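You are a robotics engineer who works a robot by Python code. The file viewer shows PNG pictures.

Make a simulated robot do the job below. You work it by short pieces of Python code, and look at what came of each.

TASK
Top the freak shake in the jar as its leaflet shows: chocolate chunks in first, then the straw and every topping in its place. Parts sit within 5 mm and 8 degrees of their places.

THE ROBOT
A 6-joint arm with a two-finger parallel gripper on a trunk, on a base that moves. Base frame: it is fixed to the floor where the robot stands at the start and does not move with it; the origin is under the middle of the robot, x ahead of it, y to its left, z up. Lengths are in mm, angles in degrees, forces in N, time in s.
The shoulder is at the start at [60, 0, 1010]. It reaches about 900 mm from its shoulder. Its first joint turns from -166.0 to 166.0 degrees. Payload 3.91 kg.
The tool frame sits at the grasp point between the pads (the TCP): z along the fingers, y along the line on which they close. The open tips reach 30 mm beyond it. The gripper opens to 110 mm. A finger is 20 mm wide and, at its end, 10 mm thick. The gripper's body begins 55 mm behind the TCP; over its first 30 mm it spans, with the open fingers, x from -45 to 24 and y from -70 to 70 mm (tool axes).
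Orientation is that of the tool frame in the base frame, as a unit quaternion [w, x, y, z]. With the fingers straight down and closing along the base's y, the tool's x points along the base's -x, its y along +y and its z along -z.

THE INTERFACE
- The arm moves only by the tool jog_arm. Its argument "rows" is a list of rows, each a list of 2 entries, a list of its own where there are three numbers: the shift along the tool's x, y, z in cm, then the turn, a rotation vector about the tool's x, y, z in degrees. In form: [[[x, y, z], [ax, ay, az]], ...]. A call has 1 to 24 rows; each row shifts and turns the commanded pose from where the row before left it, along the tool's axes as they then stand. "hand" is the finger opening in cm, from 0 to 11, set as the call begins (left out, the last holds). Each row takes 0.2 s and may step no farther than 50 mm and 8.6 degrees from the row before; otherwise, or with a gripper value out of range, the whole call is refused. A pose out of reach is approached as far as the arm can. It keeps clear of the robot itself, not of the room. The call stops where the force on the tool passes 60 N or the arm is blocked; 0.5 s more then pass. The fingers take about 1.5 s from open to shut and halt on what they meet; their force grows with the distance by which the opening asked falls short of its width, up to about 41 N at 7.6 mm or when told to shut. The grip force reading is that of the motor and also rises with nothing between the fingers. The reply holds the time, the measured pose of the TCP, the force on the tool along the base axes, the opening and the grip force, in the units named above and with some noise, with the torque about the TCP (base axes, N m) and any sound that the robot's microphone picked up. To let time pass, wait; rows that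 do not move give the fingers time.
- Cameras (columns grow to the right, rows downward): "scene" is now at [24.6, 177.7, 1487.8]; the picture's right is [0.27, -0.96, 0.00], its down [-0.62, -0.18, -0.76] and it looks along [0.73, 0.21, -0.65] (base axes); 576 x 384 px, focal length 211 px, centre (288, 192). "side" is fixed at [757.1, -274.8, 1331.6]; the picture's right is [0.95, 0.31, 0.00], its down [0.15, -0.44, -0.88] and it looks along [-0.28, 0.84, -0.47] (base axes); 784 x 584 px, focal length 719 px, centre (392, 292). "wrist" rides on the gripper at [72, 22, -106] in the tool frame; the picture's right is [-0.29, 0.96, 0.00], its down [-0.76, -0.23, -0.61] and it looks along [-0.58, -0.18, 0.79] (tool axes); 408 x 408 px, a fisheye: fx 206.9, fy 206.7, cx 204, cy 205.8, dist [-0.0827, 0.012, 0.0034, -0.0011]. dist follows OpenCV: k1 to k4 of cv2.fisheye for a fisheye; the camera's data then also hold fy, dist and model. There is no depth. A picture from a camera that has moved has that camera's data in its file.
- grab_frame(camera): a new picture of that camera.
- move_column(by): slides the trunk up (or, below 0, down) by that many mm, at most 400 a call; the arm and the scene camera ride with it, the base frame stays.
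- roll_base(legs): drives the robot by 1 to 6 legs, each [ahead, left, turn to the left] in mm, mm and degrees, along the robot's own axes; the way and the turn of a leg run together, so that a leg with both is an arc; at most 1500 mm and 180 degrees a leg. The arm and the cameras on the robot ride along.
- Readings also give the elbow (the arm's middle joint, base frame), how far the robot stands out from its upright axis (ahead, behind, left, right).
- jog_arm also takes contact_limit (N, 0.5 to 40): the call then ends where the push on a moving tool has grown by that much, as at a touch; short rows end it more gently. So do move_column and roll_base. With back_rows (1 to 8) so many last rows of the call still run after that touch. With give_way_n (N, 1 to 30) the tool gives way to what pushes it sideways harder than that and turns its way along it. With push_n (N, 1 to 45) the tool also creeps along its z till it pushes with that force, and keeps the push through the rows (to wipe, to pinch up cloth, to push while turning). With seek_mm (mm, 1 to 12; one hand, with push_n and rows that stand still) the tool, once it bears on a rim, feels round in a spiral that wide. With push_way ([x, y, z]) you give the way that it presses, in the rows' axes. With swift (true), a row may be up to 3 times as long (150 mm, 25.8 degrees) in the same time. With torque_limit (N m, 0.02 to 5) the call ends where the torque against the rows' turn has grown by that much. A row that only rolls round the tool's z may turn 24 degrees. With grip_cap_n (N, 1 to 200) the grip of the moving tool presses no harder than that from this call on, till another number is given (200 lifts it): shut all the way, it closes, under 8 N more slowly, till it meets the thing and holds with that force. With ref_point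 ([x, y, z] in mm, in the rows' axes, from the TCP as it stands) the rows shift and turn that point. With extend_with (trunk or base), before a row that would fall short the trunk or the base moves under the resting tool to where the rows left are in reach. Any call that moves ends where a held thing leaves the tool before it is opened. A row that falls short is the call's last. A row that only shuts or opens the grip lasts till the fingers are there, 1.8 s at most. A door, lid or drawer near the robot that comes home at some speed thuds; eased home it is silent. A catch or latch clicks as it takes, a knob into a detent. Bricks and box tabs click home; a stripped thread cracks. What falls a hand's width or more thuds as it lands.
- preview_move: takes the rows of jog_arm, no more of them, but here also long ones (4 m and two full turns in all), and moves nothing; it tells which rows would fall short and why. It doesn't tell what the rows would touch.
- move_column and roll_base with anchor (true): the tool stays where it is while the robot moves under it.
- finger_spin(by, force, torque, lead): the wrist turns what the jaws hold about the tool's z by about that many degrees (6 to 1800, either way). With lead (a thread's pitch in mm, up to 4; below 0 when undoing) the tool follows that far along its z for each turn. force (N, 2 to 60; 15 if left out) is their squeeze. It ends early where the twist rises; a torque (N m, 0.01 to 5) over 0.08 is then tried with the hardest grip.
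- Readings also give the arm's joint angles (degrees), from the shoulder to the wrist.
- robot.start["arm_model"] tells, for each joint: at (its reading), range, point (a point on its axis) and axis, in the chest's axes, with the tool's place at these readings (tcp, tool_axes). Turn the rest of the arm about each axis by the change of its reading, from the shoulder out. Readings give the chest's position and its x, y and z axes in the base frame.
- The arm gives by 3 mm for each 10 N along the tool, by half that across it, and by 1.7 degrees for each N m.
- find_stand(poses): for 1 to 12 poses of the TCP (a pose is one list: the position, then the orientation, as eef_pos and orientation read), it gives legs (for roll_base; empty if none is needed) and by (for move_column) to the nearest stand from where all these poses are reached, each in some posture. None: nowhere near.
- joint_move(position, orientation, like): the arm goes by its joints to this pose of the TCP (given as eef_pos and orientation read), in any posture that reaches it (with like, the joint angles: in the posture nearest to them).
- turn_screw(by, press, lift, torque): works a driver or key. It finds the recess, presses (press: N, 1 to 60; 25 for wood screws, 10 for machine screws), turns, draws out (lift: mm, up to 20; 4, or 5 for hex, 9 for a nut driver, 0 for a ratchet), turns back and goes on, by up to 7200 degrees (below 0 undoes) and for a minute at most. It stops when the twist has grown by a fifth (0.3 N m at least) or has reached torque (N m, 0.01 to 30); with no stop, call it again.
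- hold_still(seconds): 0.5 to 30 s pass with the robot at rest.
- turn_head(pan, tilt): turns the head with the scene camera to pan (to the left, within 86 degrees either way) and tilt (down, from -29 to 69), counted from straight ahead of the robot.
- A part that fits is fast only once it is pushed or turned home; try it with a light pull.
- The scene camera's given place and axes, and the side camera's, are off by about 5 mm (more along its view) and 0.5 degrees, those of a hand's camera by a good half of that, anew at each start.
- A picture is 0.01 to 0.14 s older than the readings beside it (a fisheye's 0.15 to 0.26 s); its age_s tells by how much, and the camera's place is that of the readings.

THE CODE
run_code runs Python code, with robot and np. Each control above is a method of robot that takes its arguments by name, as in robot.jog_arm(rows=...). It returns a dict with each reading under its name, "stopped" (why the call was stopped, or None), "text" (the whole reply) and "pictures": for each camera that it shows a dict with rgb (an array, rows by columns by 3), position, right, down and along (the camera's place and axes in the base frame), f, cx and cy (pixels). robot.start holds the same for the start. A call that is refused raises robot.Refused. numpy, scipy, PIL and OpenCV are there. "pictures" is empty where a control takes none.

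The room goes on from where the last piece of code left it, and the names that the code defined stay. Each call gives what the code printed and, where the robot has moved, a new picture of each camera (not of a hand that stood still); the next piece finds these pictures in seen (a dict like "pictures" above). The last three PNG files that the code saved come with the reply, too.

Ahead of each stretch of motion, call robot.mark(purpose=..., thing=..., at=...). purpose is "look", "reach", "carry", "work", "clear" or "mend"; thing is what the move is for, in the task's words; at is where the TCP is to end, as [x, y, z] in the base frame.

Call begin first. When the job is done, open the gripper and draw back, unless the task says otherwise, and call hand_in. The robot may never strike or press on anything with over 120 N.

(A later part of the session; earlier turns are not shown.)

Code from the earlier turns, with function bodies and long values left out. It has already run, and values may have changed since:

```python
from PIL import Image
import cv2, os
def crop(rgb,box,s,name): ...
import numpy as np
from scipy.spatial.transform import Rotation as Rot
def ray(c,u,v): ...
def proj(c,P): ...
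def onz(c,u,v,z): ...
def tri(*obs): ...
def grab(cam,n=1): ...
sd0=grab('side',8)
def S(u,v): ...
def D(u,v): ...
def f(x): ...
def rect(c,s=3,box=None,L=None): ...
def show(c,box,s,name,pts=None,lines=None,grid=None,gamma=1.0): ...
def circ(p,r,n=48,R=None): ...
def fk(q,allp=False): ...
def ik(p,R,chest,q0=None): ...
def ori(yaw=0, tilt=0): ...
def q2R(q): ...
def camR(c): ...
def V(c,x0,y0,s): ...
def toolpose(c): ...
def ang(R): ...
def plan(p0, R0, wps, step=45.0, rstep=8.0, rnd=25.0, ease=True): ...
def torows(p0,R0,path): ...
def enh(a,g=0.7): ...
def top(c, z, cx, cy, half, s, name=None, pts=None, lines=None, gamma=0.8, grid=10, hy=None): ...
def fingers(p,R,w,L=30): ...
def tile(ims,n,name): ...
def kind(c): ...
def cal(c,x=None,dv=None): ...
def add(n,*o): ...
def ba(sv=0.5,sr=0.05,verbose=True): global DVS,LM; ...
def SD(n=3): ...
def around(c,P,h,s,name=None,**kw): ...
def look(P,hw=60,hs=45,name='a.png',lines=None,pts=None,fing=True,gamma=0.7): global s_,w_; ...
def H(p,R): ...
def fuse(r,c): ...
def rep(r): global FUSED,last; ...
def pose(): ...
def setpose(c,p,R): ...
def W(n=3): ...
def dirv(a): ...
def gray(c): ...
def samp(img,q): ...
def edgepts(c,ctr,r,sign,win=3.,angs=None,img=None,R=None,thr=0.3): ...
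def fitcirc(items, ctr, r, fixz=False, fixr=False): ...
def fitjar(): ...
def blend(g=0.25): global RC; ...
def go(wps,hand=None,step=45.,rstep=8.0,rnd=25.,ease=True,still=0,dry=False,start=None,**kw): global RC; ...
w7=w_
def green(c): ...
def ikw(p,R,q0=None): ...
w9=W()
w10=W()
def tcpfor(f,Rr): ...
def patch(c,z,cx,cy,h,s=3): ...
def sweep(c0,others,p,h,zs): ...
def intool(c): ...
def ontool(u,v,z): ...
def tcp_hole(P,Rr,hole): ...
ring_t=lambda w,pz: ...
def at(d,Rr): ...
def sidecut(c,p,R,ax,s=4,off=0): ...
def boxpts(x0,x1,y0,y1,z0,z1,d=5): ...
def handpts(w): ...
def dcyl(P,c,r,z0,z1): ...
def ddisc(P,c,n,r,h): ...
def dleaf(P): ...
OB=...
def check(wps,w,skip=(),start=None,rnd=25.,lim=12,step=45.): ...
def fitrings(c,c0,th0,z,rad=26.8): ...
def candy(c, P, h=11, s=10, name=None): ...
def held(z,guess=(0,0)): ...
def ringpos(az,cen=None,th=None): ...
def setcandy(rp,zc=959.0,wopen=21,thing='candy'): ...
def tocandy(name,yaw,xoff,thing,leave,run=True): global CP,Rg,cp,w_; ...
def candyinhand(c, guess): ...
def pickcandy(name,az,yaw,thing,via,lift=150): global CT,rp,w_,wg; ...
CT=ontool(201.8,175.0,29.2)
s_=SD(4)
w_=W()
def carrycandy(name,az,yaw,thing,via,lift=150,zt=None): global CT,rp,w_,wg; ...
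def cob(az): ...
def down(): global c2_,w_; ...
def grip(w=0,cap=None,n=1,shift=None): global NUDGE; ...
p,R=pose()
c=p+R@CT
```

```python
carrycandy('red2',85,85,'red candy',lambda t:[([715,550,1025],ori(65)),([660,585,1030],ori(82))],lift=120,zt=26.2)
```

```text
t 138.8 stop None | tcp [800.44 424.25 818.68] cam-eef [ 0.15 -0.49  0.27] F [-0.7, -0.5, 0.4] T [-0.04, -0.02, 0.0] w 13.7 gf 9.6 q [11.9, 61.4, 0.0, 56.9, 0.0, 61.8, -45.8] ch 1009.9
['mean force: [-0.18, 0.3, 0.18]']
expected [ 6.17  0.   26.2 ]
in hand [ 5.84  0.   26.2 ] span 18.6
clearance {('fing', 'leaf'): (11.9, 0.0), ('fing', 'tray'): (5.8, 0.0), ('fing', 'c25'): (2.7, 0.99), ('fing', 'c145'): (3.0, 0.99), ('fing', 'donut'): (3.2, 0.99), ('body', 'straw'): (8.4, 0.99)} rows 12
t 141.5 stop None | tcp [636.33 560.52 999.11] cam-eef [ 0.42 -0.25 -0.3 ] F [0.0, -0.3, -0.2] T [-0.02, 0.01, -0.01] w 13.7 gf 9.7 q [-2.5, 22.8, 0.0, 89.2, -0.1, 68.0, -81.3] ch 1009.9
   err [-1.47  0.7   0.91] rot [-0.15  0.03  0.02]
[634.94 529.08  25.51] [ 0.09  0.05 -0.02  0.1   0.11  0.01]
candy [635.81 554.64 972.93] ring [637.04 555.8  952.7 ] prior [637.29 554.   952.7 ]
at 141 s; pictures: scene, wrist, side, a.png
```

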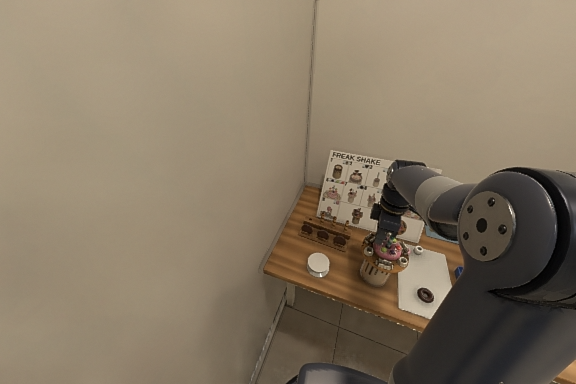

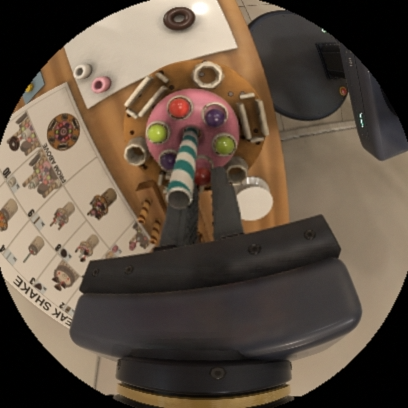

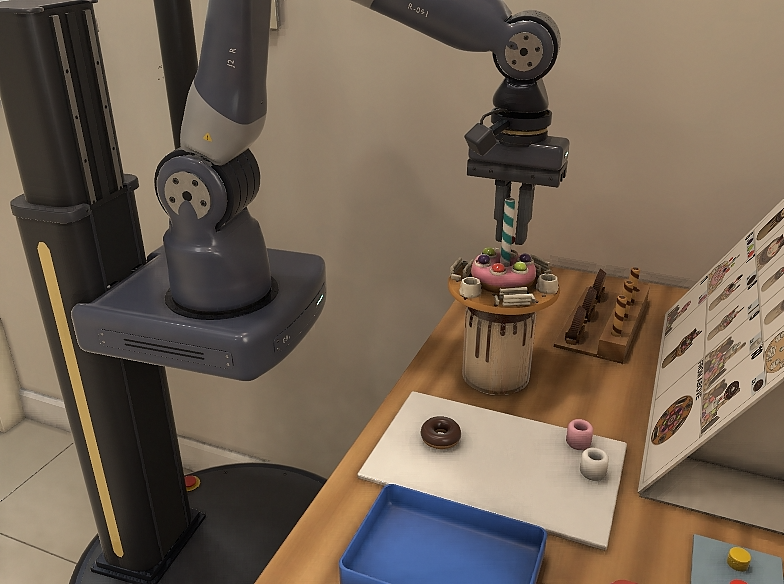

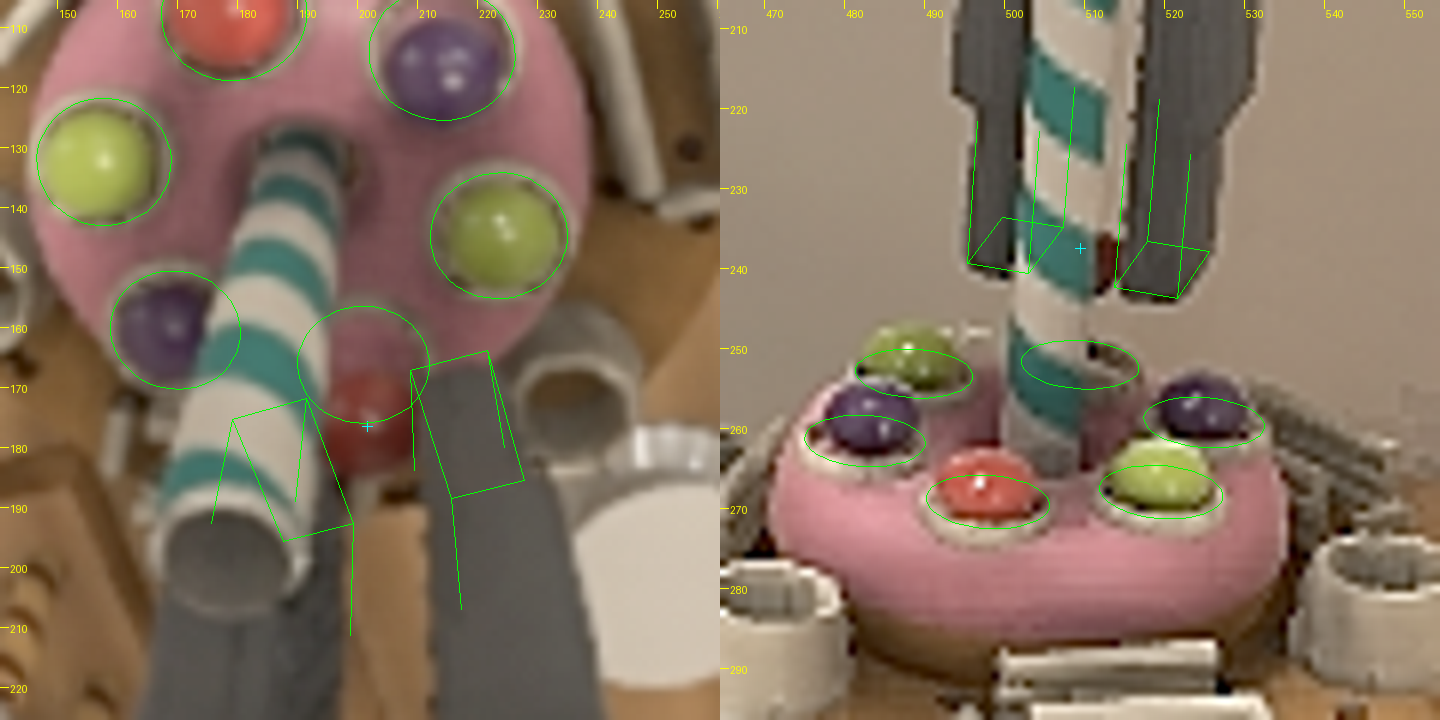

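```python
p,R=pose();c=p+R@CT;w30=w_;s30=s_
setcandy(c+[1.0,0.8,0],zc=960.5,wopen=19.5,thing='red candy')
cob(85)
# vertical cuts through the rack's biscuits
def vcut(c,P,az,hw,hz,s,gamma=.55,lines=None,grid=10):
    from PIL import ImageDraw
    a=np.arange(-hw,hw,1/s);z=np.arange(hz,-hz,-1/s);A_,Z_=np.meshgrid(a,z)
    Q=np.array(P,float)+A_[...,None]*dirv(az)+Z_[...,None]*np.array([0,0,1.]);q=proj(c,Q.reshape(-1,3)).reshape(A_.shape+(2,)).astype(np.float32)
    im=Image.fromarray((255*(cv2.remap(c['rgb'],q[...,0],q[...,1],cv2.INTER_CUBIC)/255.)**gamma).astype(np.uint8));d=ImageDraw.Draw(im)
    for v in range(-int(hw//grid)*grid,int(hw),grid): d.line([((v+hw)*s,0),((v+hw)*s,8)],fill=(0,0,255));d.text(((v+hw)*s+2,8),str(v),fill=(0,0,255))
    for v in range(int((P[2]-hz)//grid+1)*grid,int(P[2]+hz),grid): y=(P[2]+hz-v)*s;d.line([(0,y),(8,y)],fill=(0,0,255));d.text((10,y-5),str(v),fill=(0,0,255))
    return im
tile([top(w9,812,760,720,65,5,hy=115,gamma=.6),top(w10,812,760,720,65,5,hy=115,gamma=.6)],1,'b.png')
tile([show(w7,(255,15,375,135),8,None,grid=10,gamma=.6),show(sd0,(550,255,660,370),8,None,grid=10,gamma=.55)],2,'c.png')
```

```text
t 142.3 stop None | tcp [637.16 561.32 985.63] cam-eef [0.87 1.74 0.76] F [-0.5, 0.3, -0.4] T [0.02, 0.01, -0.01] w 13.7 gf 9.7 q [-2.6, 23.9, 0.0, 89.9, -0.1, 66.1, -81.1] ch 1009.8
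   err [-0.17 -0.   -1.06] rot [-0.08 -0.04 -0.1 ]
release at [636.66 555.45 959.44]
t 142.9 stop None | tcp [636.74 561.6  985.14] cam-eef [0.81 1.68 0.8 ] F [0.9, 0.2, -0.7] T [-0.01, -0.01, 0.03] w 19.7 gf 0.1 q [-2.6, 23.9, 0.0, 90.0, -0.1, 66.1, -81.0] ch 1009.8
['mean force: [-0.3, -0.18, -0.22]']
at 143 s; pictures: scene, wrist, side, a.png, b.png, c.png
```

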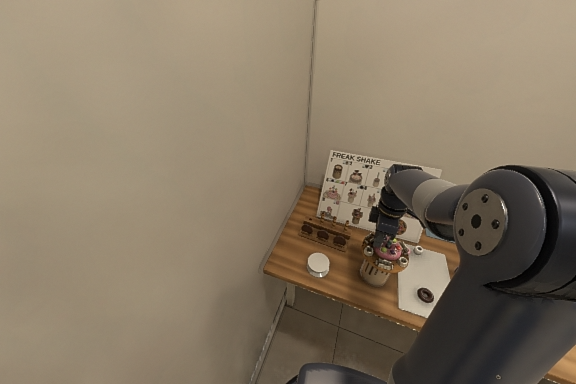

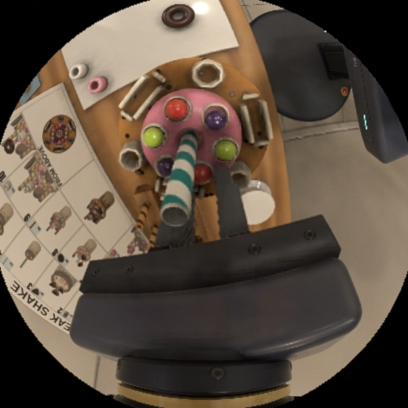

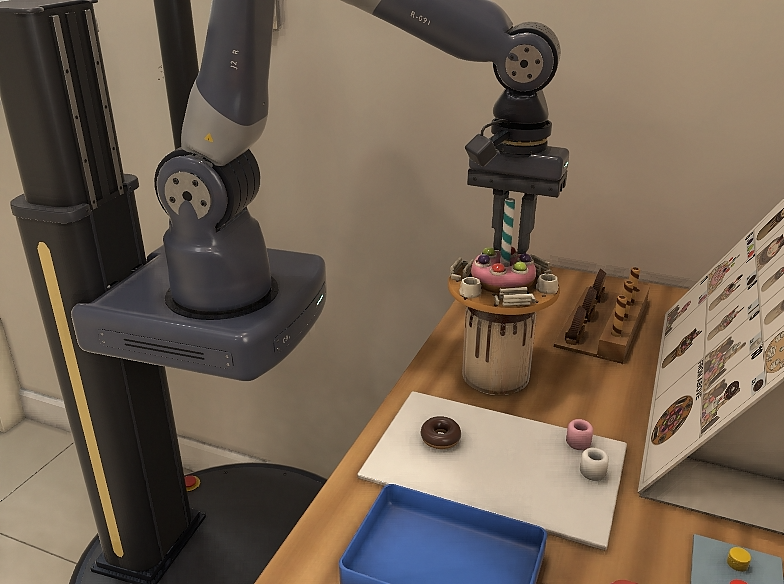

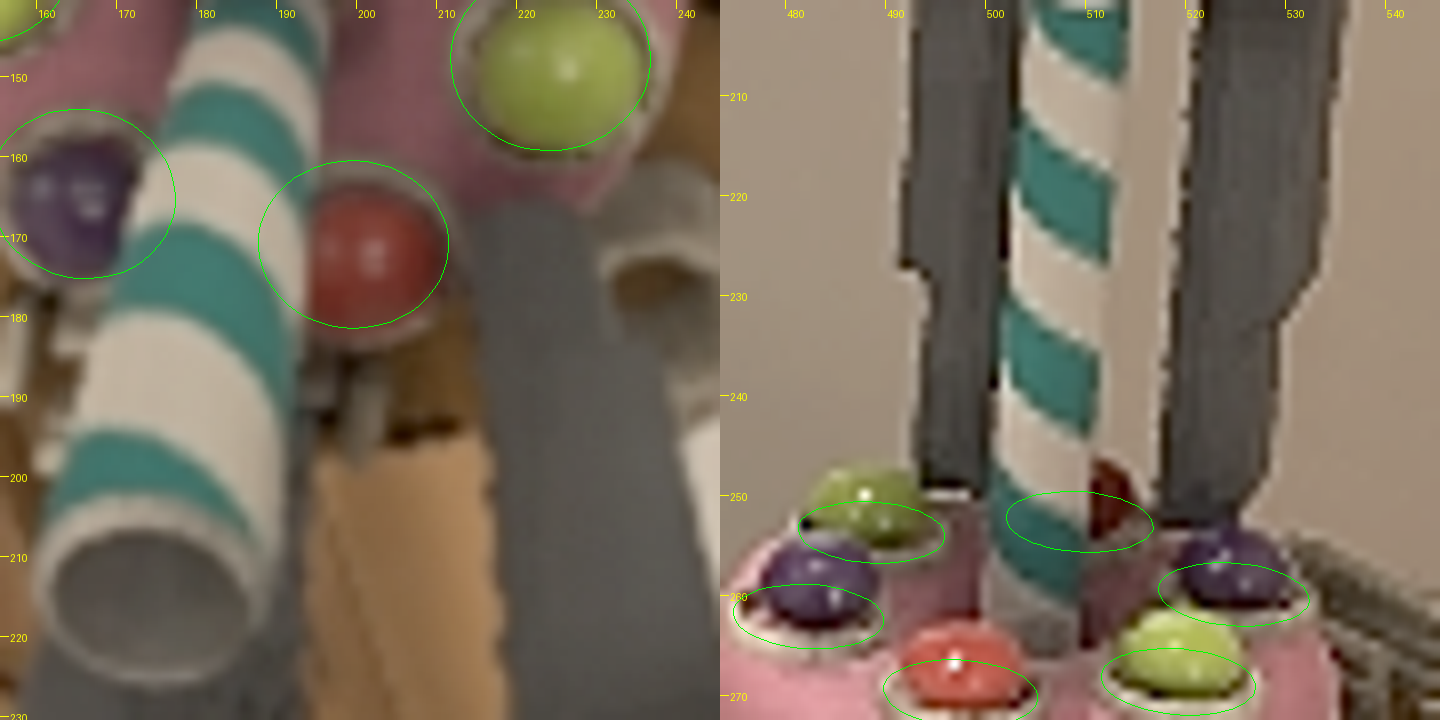

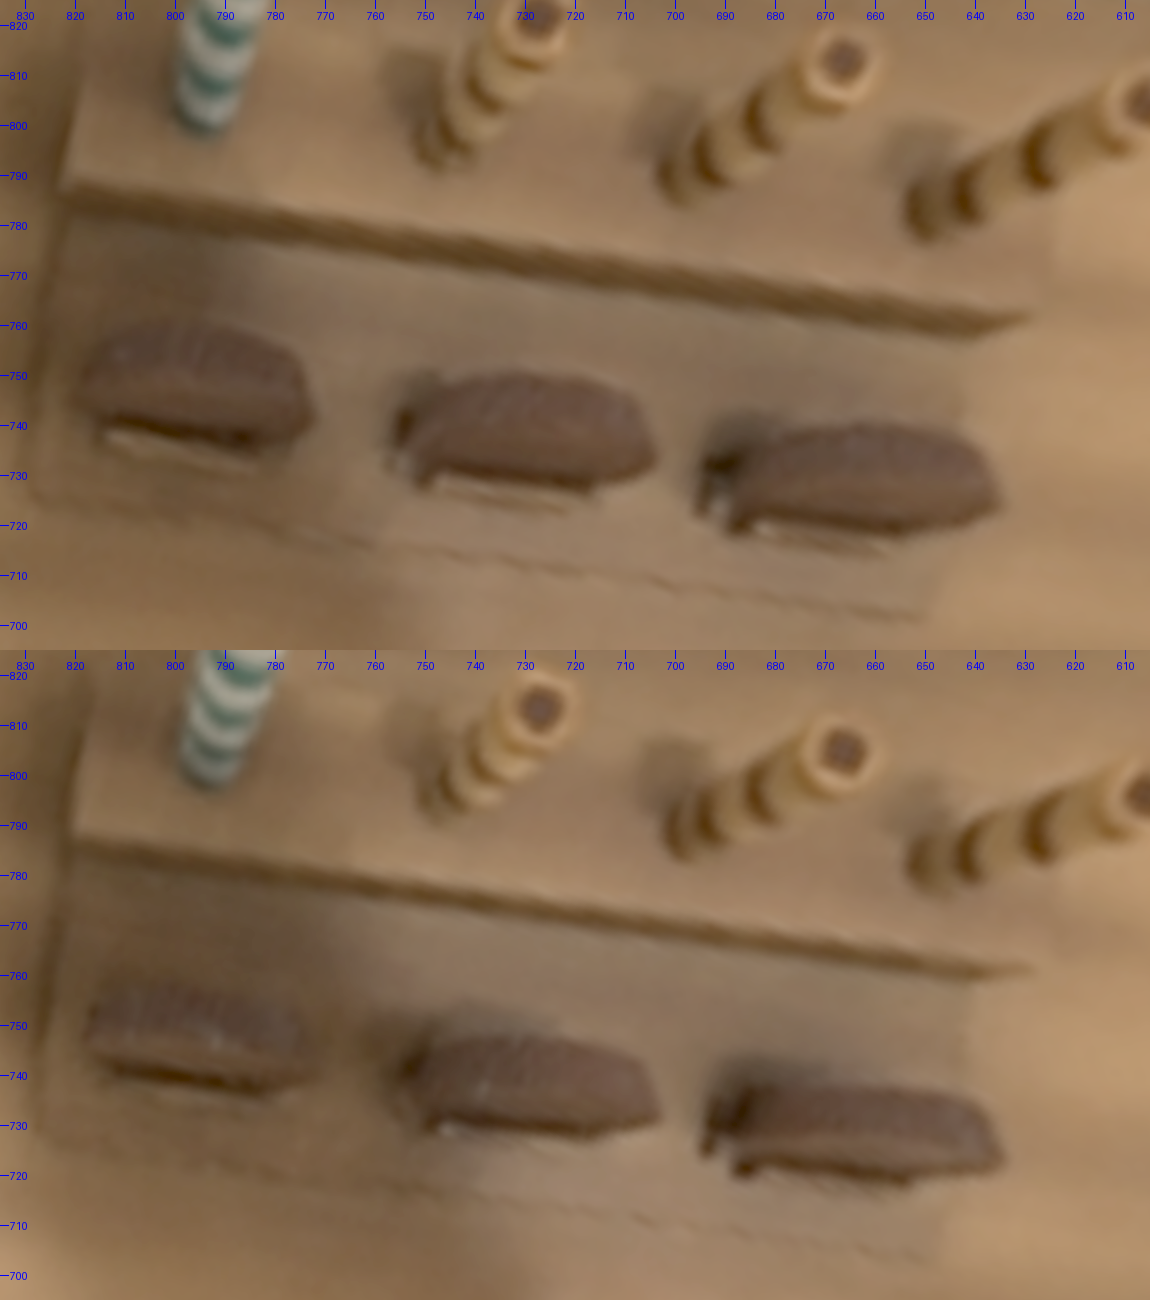

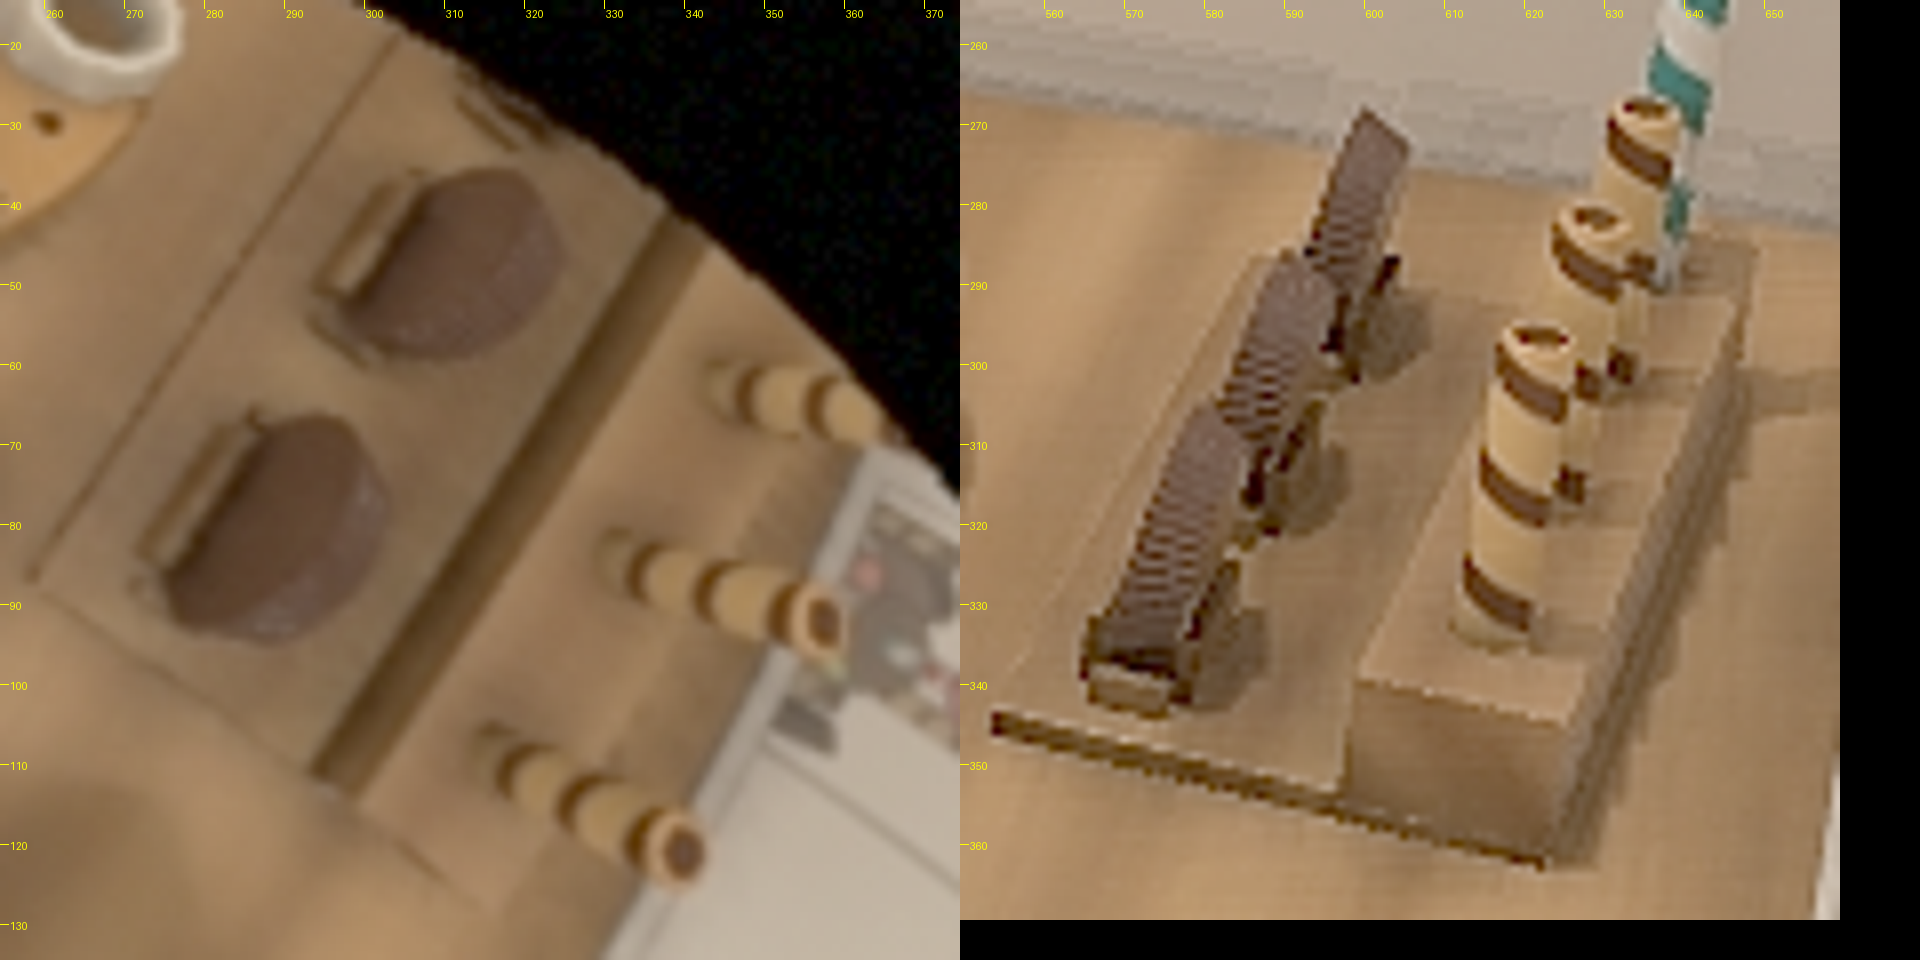

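```python
w31=w_
WAF=[np.array([783.0,648.0,0]),np.array([790,697.,0]),np.array([797,745.,0])]
for i,q in enumerate(WAF): OB['waf%d'%i]=(lambda q:lambda P:dcyl(P,q,7,780,872))(q)
CUP=[np.array([730.5,663,811.]),np.array([740,729,811.]),np.array([749,795,811.])]
for i,q in enumerate(CUP): OB['cup%d'%i]=(lambda q:lambda P:ddisc(P,q,dirv(171),24,5.5))(q)
Rg=ori(81.5);tg=CUP[1]+[0,0,38]
p,R=pose()
wps=[(p+[0,0,20],None),(p+[10,35,40],None),(tg+[-10,-10,110],Rg),(tg+[0,0,28],Rg)]
check(wps+[(tg,Rg)],26)
robot.mark(purpose='reach',thing='chocolate cup',at=list(tg))
r=go(wps,hand=26,rnd=22)
w32=W(5);s32=SD(5)
tile([top(w31,937,636,528,72,6,gamma=.65),top(w30,937,636,528,72,6,gamma=.65)],2,'a.png')
tile([top(w32,811,755,700,60,7,hy=65,gamma=.55),around(s32,CUP[1],60,7,gamma=.55,grid=10,lines=fingers(*pose(),26,24))],2,'b.png')
```

```text
clearance {('body', 'straw'): (11.6, 0.0), ('fing', 'donut'): (5.5, 0.0), ('fing', 'c25'): (5.5, 0.0), ('fing', 'c145'): (5.6, 0.0), ('fing', 'c85'): (5.4, 0.0), ('fing', 'cup1'): (7.4, 0.94)} rows 9
t 145.1 stop None | tcp [739.73 727.43 876.93] cam-eef [-0.89  1.75 -0.89] F [-0.3, -0.2, -0.6] T [0.02, 0.01, -0.02] w 25.9 gf 0.1 q [-19.3, 51.2, 0.0, 65.8, 0.2, 62.8, -61.3] ch 1010.2
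   err [-0.27 -1.57 -0.07] rot [ 0.21 -0.16  0.37]
at 145 s; pictures: scene, wrist, side, a.png, b.png
```

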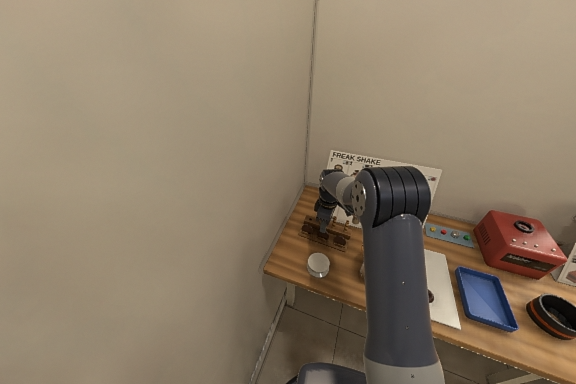

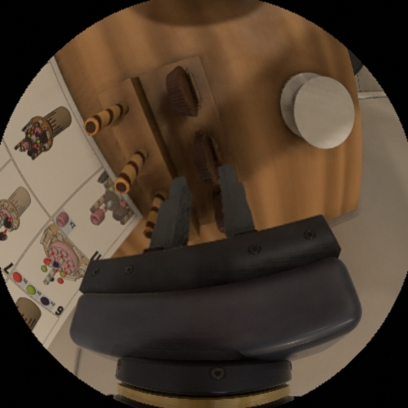

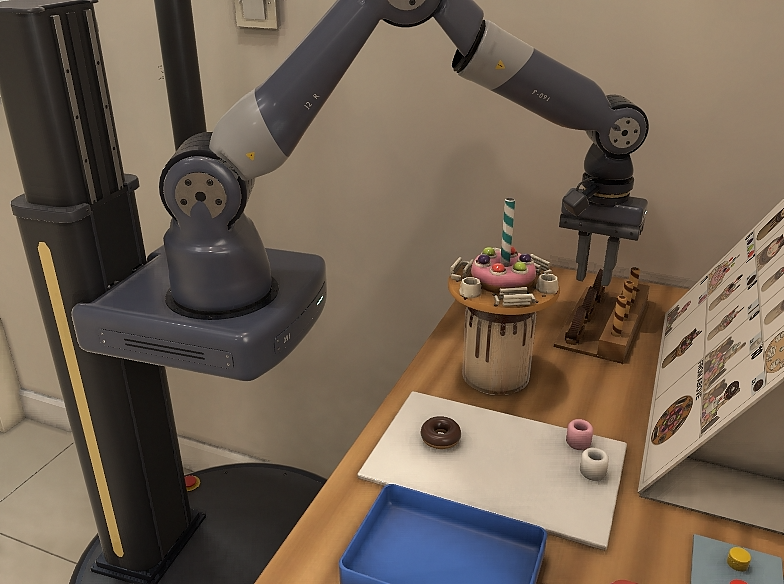

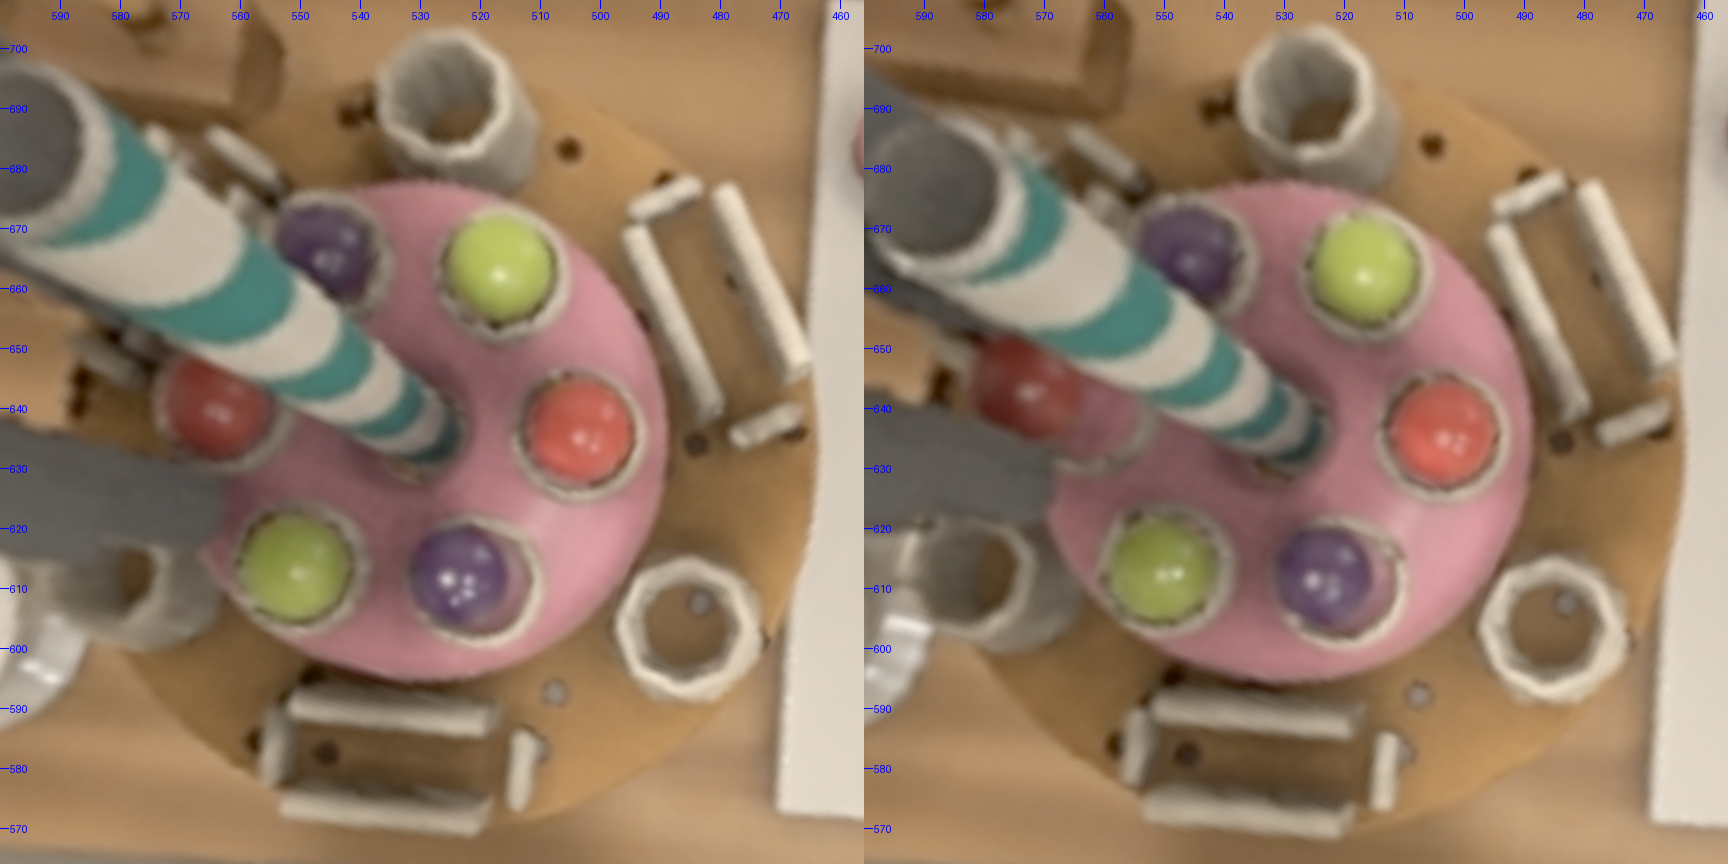

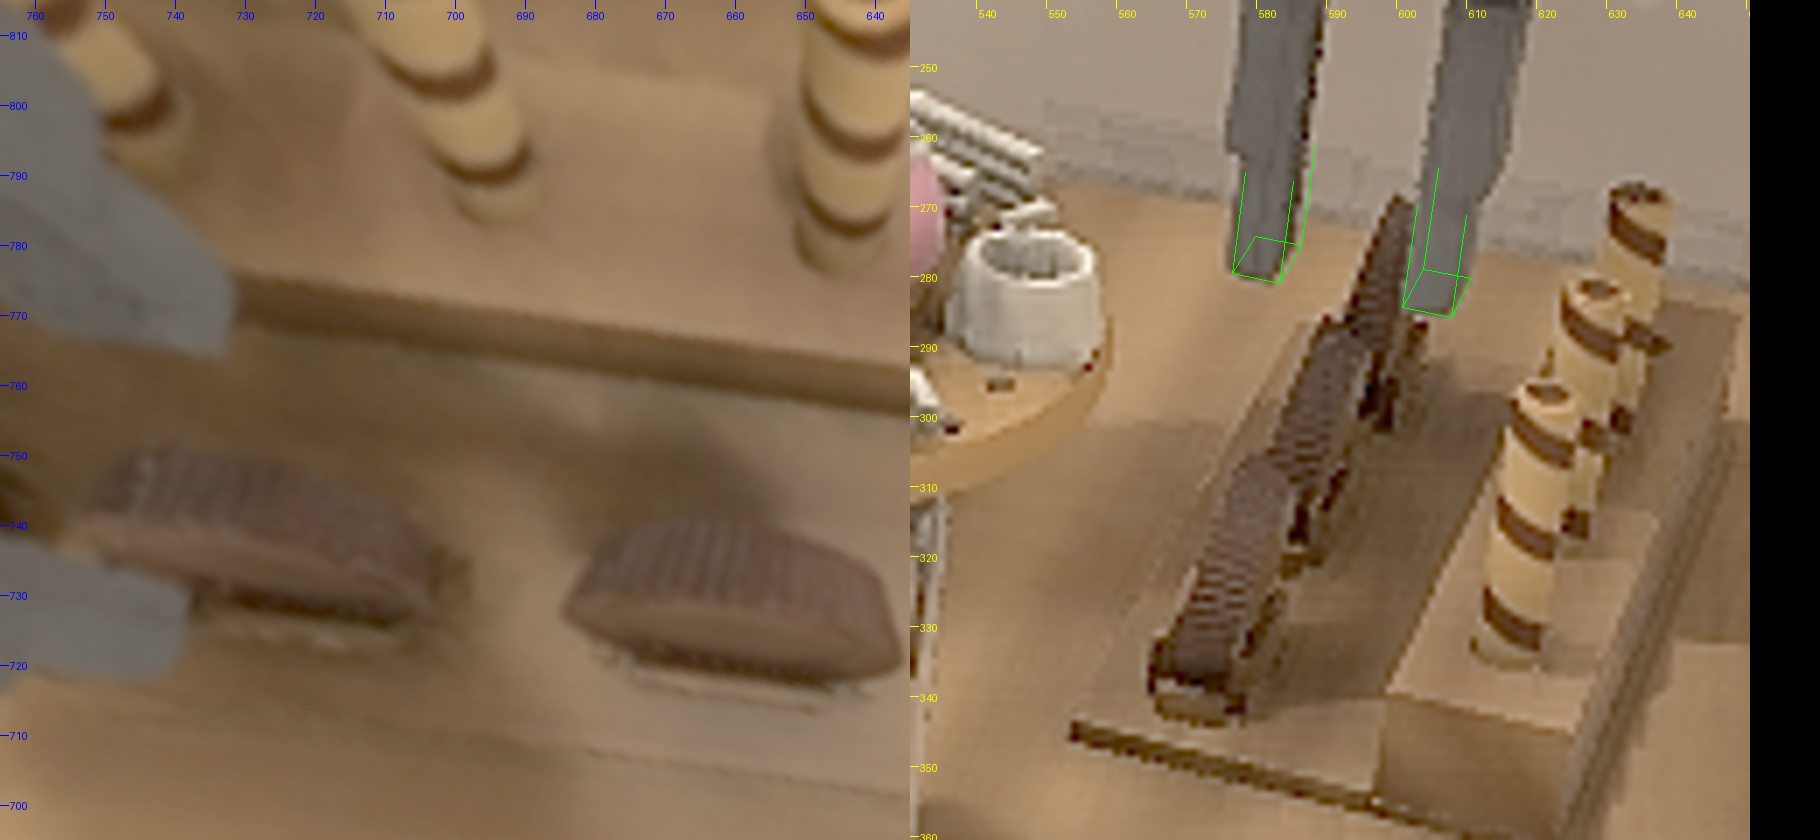

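```python
tg=np.array([736.0,727.6,849.5])
r=go([(tg,Rg)],step=12,hand=30)
r=grip(0,cap=14)
w33=W(5);s33=SD(5);p,R=pose()
tile([show(w33,(150,100,270,240),6,None,gamma=.5,grid=10,lines=fingers(p,R,r['grip_width'],24)),around(s33,CUP[1],60,7,gamma=.55,grid=10,lines=fingers(p,R,r['grip_width'],24))],2,'b.png')
```

```text
t 146.2 stop None | tcp [736.96 727.43 848.95] cam-eef [-0.45 -0.23  0.51] F [0.8, 0.0, -0.4] T [0.01, -0.01, 0.0] w 29.9 gf 0.0 q [-19.5, 53.4, 0.0, 67.1, 0.2, 59.4, -61.1] ch 1010.2
   err [ 0.96 -0.17 -0.55] rot [ 0.06 -0.06  0.29]
t 148.0 stop None | tcp [737.21 728.65 849.72] cam-eef [0.71 0.84 0.74] F [-0.6, -0.4, 0.3] T [-0.04, 0.04, 0.01] w 10.2 gf 11.4 q [-19.6, 53.4, 0.0, 66.9, 0.0, 59.7, -60.5] ch 1010.2
['mean force: [0.09, 0.03, 0.13]']
at 148 s; pictures: scene, wrist, side, b.png
```

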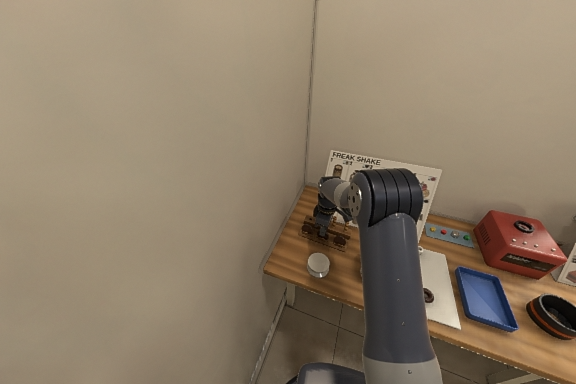

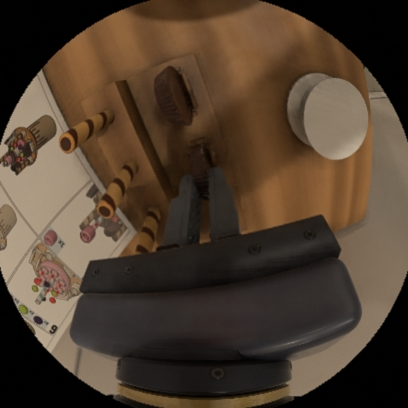

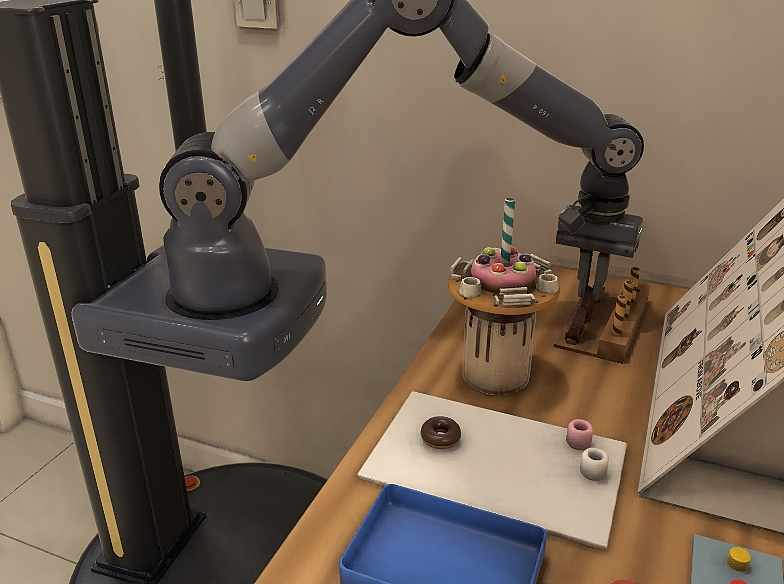

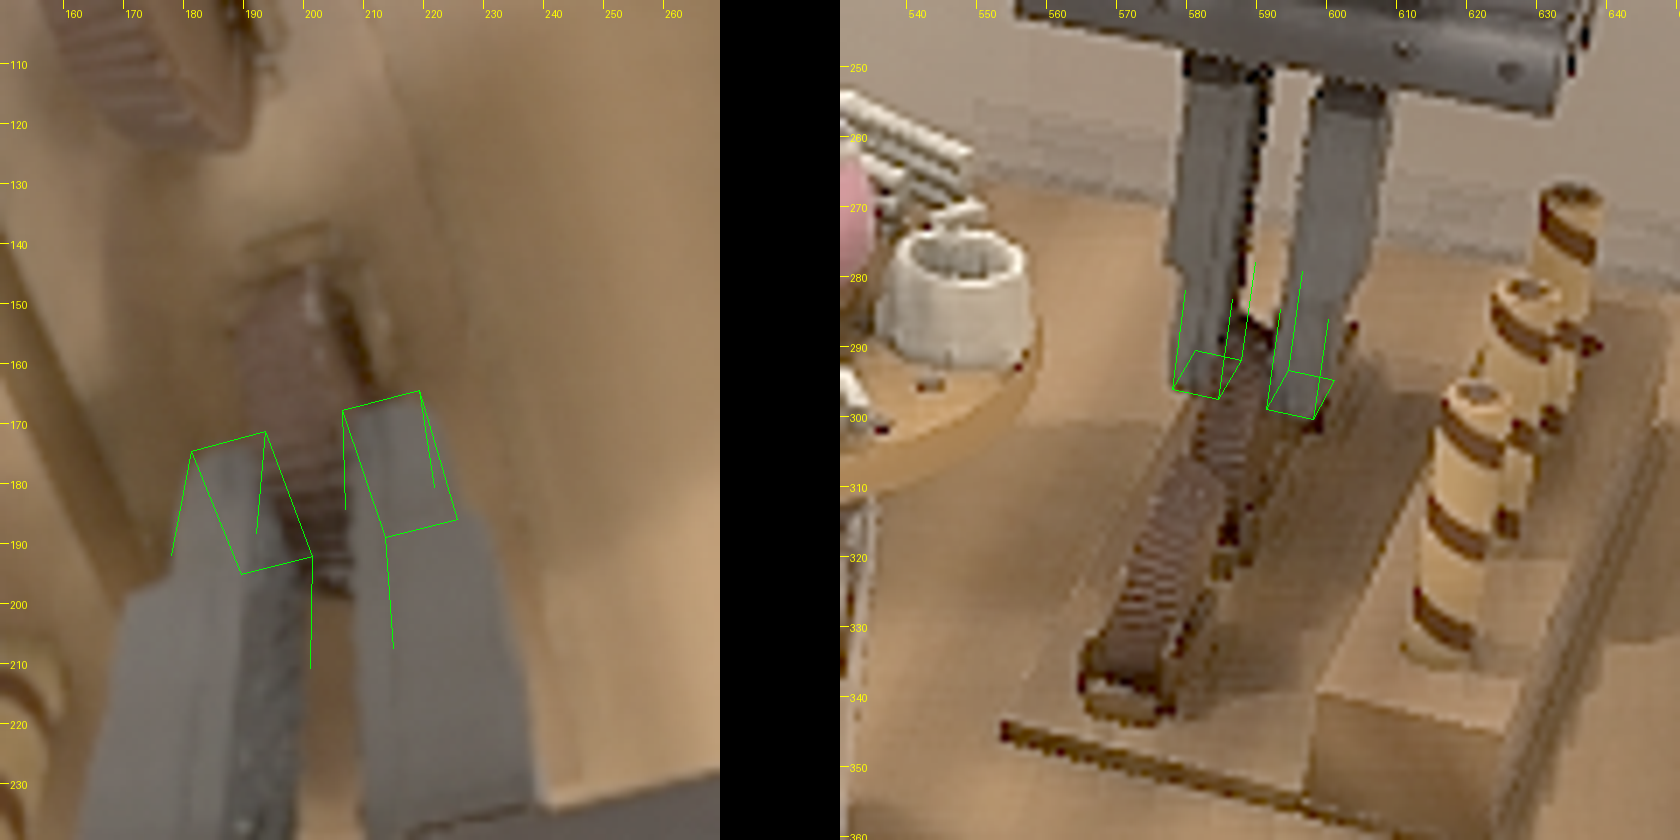

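```python
HELD=None
_hp=handpts
def handpts(w):
    b,f=_hp(w)
    return (b,f) if HELD is None else (b,np.vstack([f,HELD]))
def cuppts(c): 
    Rx=Rot.from_euler('x',90,degrees=True).as_matrix()
    return np.vstack([circ(np.array(c)+[0,y,0],24,36,Rx) for y in(-5,5)])
del OB['cup1']
CU=np.array([0,0,38.5]);HELD=cuppts(CU)
LC=np.array([635.6,528.0,0]);LTH=-5.1
def slot(az): return LC+54.9*dirv(az)
Rp=ori(84.9);t=slot(174.9)+[0,0,925+24]-Rp@CU
robot.mark(purpose='carry',thing='chocolate cup',at=list(t))
p,R=pose()
wps=[(p+[0,0,45],None),(p+[-25,-15,150],None),([600,625,1035],Rp),(t+[0,8,42],Rp),(t+[0,0,20],Rp)]
check(wps,10.2,rnd=22)
r=go(wps,rnd=22)
w34=W(5);s34=SD(5);p,R=pose()
def slotlines(c,az,z=937):
    n=dirv(az);u=dirv(az+90);c=np.r_[c[:2],z]
    return [[c+n*s*8.15-u*15.5,c+n*s*8.15+u*15.5] for s in(-1,1)]
def cuplines(p,R,c):
    Rx=Rot.from_euler('x',90,degrees=True).as_matrix()
    return [circ(np.array(c)+[0,y,0],r_,48,Rx)@R.T+p for y,r_ in((5.1*SG,24),(-5.1*SG,20.5))]
SG=1
L=slotlines(slot(174.9),174.9)+cuplines(p,R,CU)
tile([show(w34,(160,110,250,210),8,None,gamma=.5,grid=10,lines=L),around(s34,slot(174.9)+[0,0,955],45,9,gamma=.55,grid=10,lines=L)],2,'b.png')
top(w34,937,600,530,50,8,'a.png',gamma=.55,lines=slotlines(slot(174.9),174.9),hy=70)
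```

```text
clearance {('fing', 'tray'): (4.3, 0.0), ('fing', 'donut'): (10.8, 0.98), ('fing', 'lid'): (3.0, 0.98)} rows 11
t 151.4 stop None | tcp [ 581.1   533.83 1007.36] cam-eef [1.35 0.11 0.53] F [-0.4, 1.4, 0.4] T [-0.02, -0.01, 0.01] w 10.2 gf 11.0 q [1.2, 14.2, 0.0, 98.6, 0.1, 67.1, -84.4] ch 1009.9
   err [ 0.19  0.95 -0.14] rot [ 0.08 -0.21 -0.47]
at 151 s; pictures: scene, wrist, side, b.png, a.png
```

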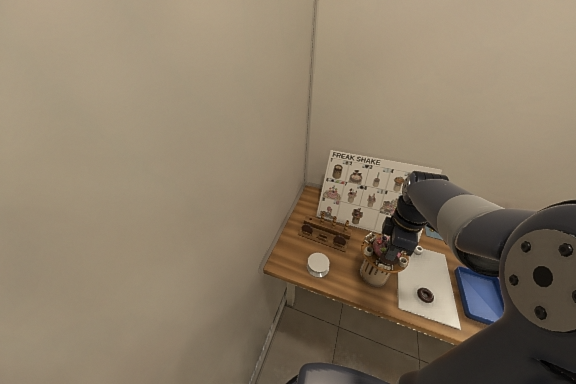

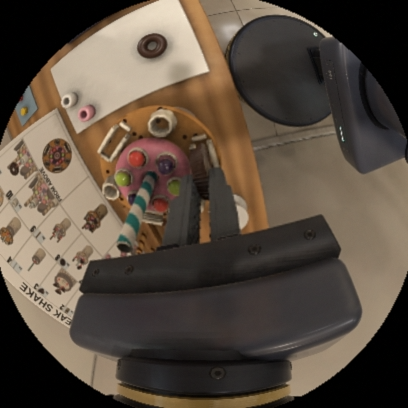

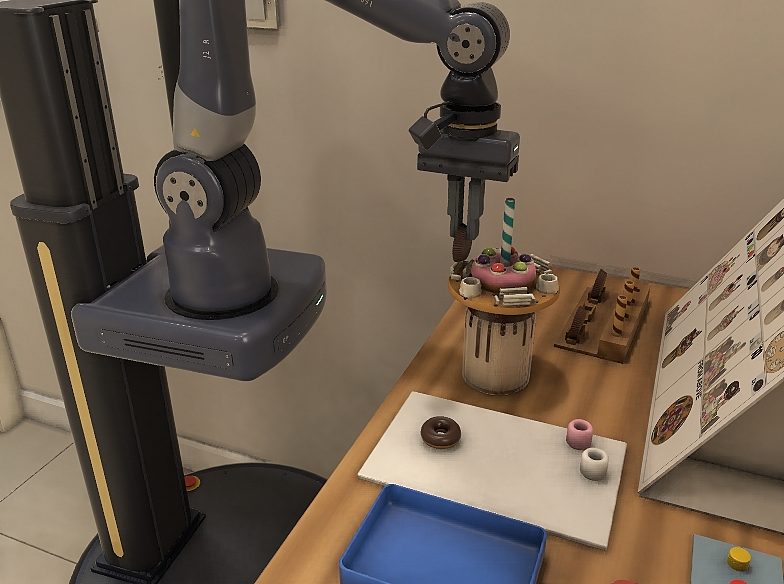

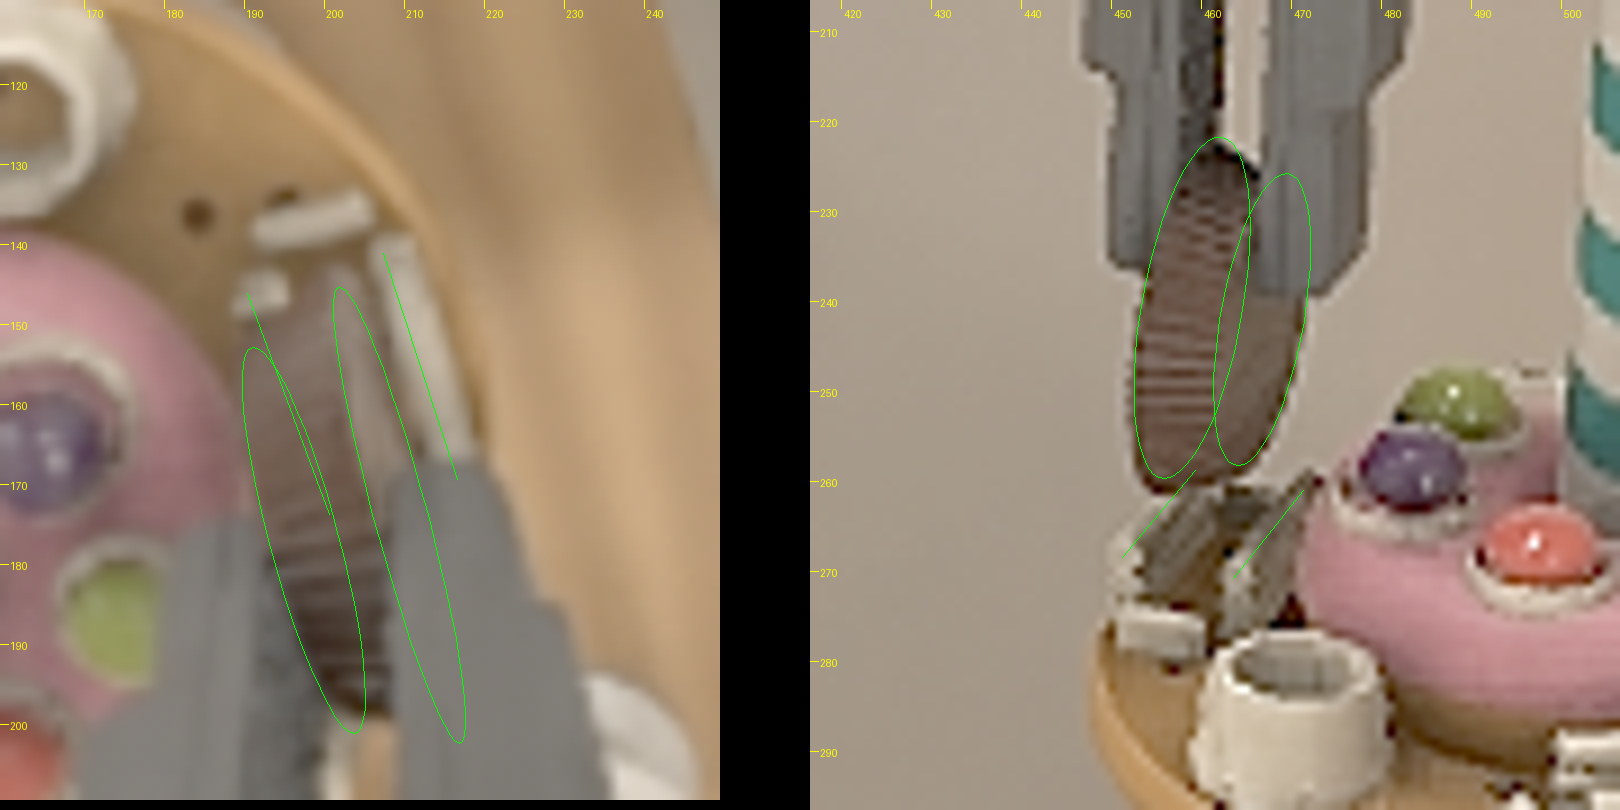

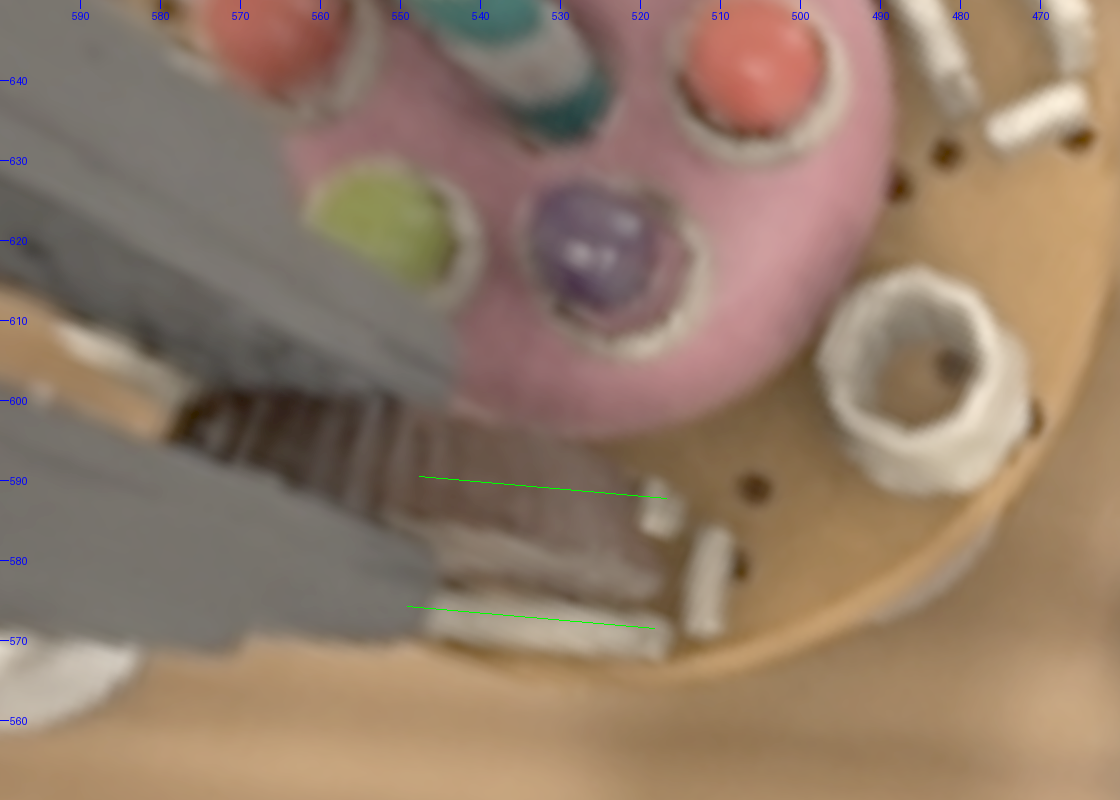

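```python
p,R=pose()
r=go([(p+[-0.5,0.3,-5],None),(p+[-0.5,0.3,-24],None)],step=2.5,rnd=0,ease=False,contact_limit=2.5)
w35=W(5);s35=SD(5);p,R=pose();CU=np.array([2,0,39.])
L=slotlines(slot(174.9),174.9)+cuplines(p,R,CU)
tile([show(w35,(160,110,250,210),8,None,gamma=.5,grid=10,lines=L),around(s35,slot(174.9)+[0,0,955],45,9,gamma=.55,grid=10)],2,'b.png')
```

```text
t 153.8 stop stopped in row 10: the force on the tool changed by as much as was asked; the commanded pose now lies on the row's line, as far along as the tool got | tcp [580.58 532.9  990.79] cam-eef [ 1.27  0.02 -0.7 ] F [0.1, 0.6, -0.7] T [0.0, 0.01, 0.0] w 10.2 gf 11.3 q [1.3, 15.5, 0.0, 100.4, 0.0, 64.1, -85.0] ch 1009.9
["stopped in row 10: the force on the tool changed by as much as was asked; the commanded pose now lies on the row's line, as far along as the tool got"]
   err [-0.02 -1.23  7.43] rot [-0.    0.    0.18]
at 154 s; pictures: scene, wrist, side, b.png
```

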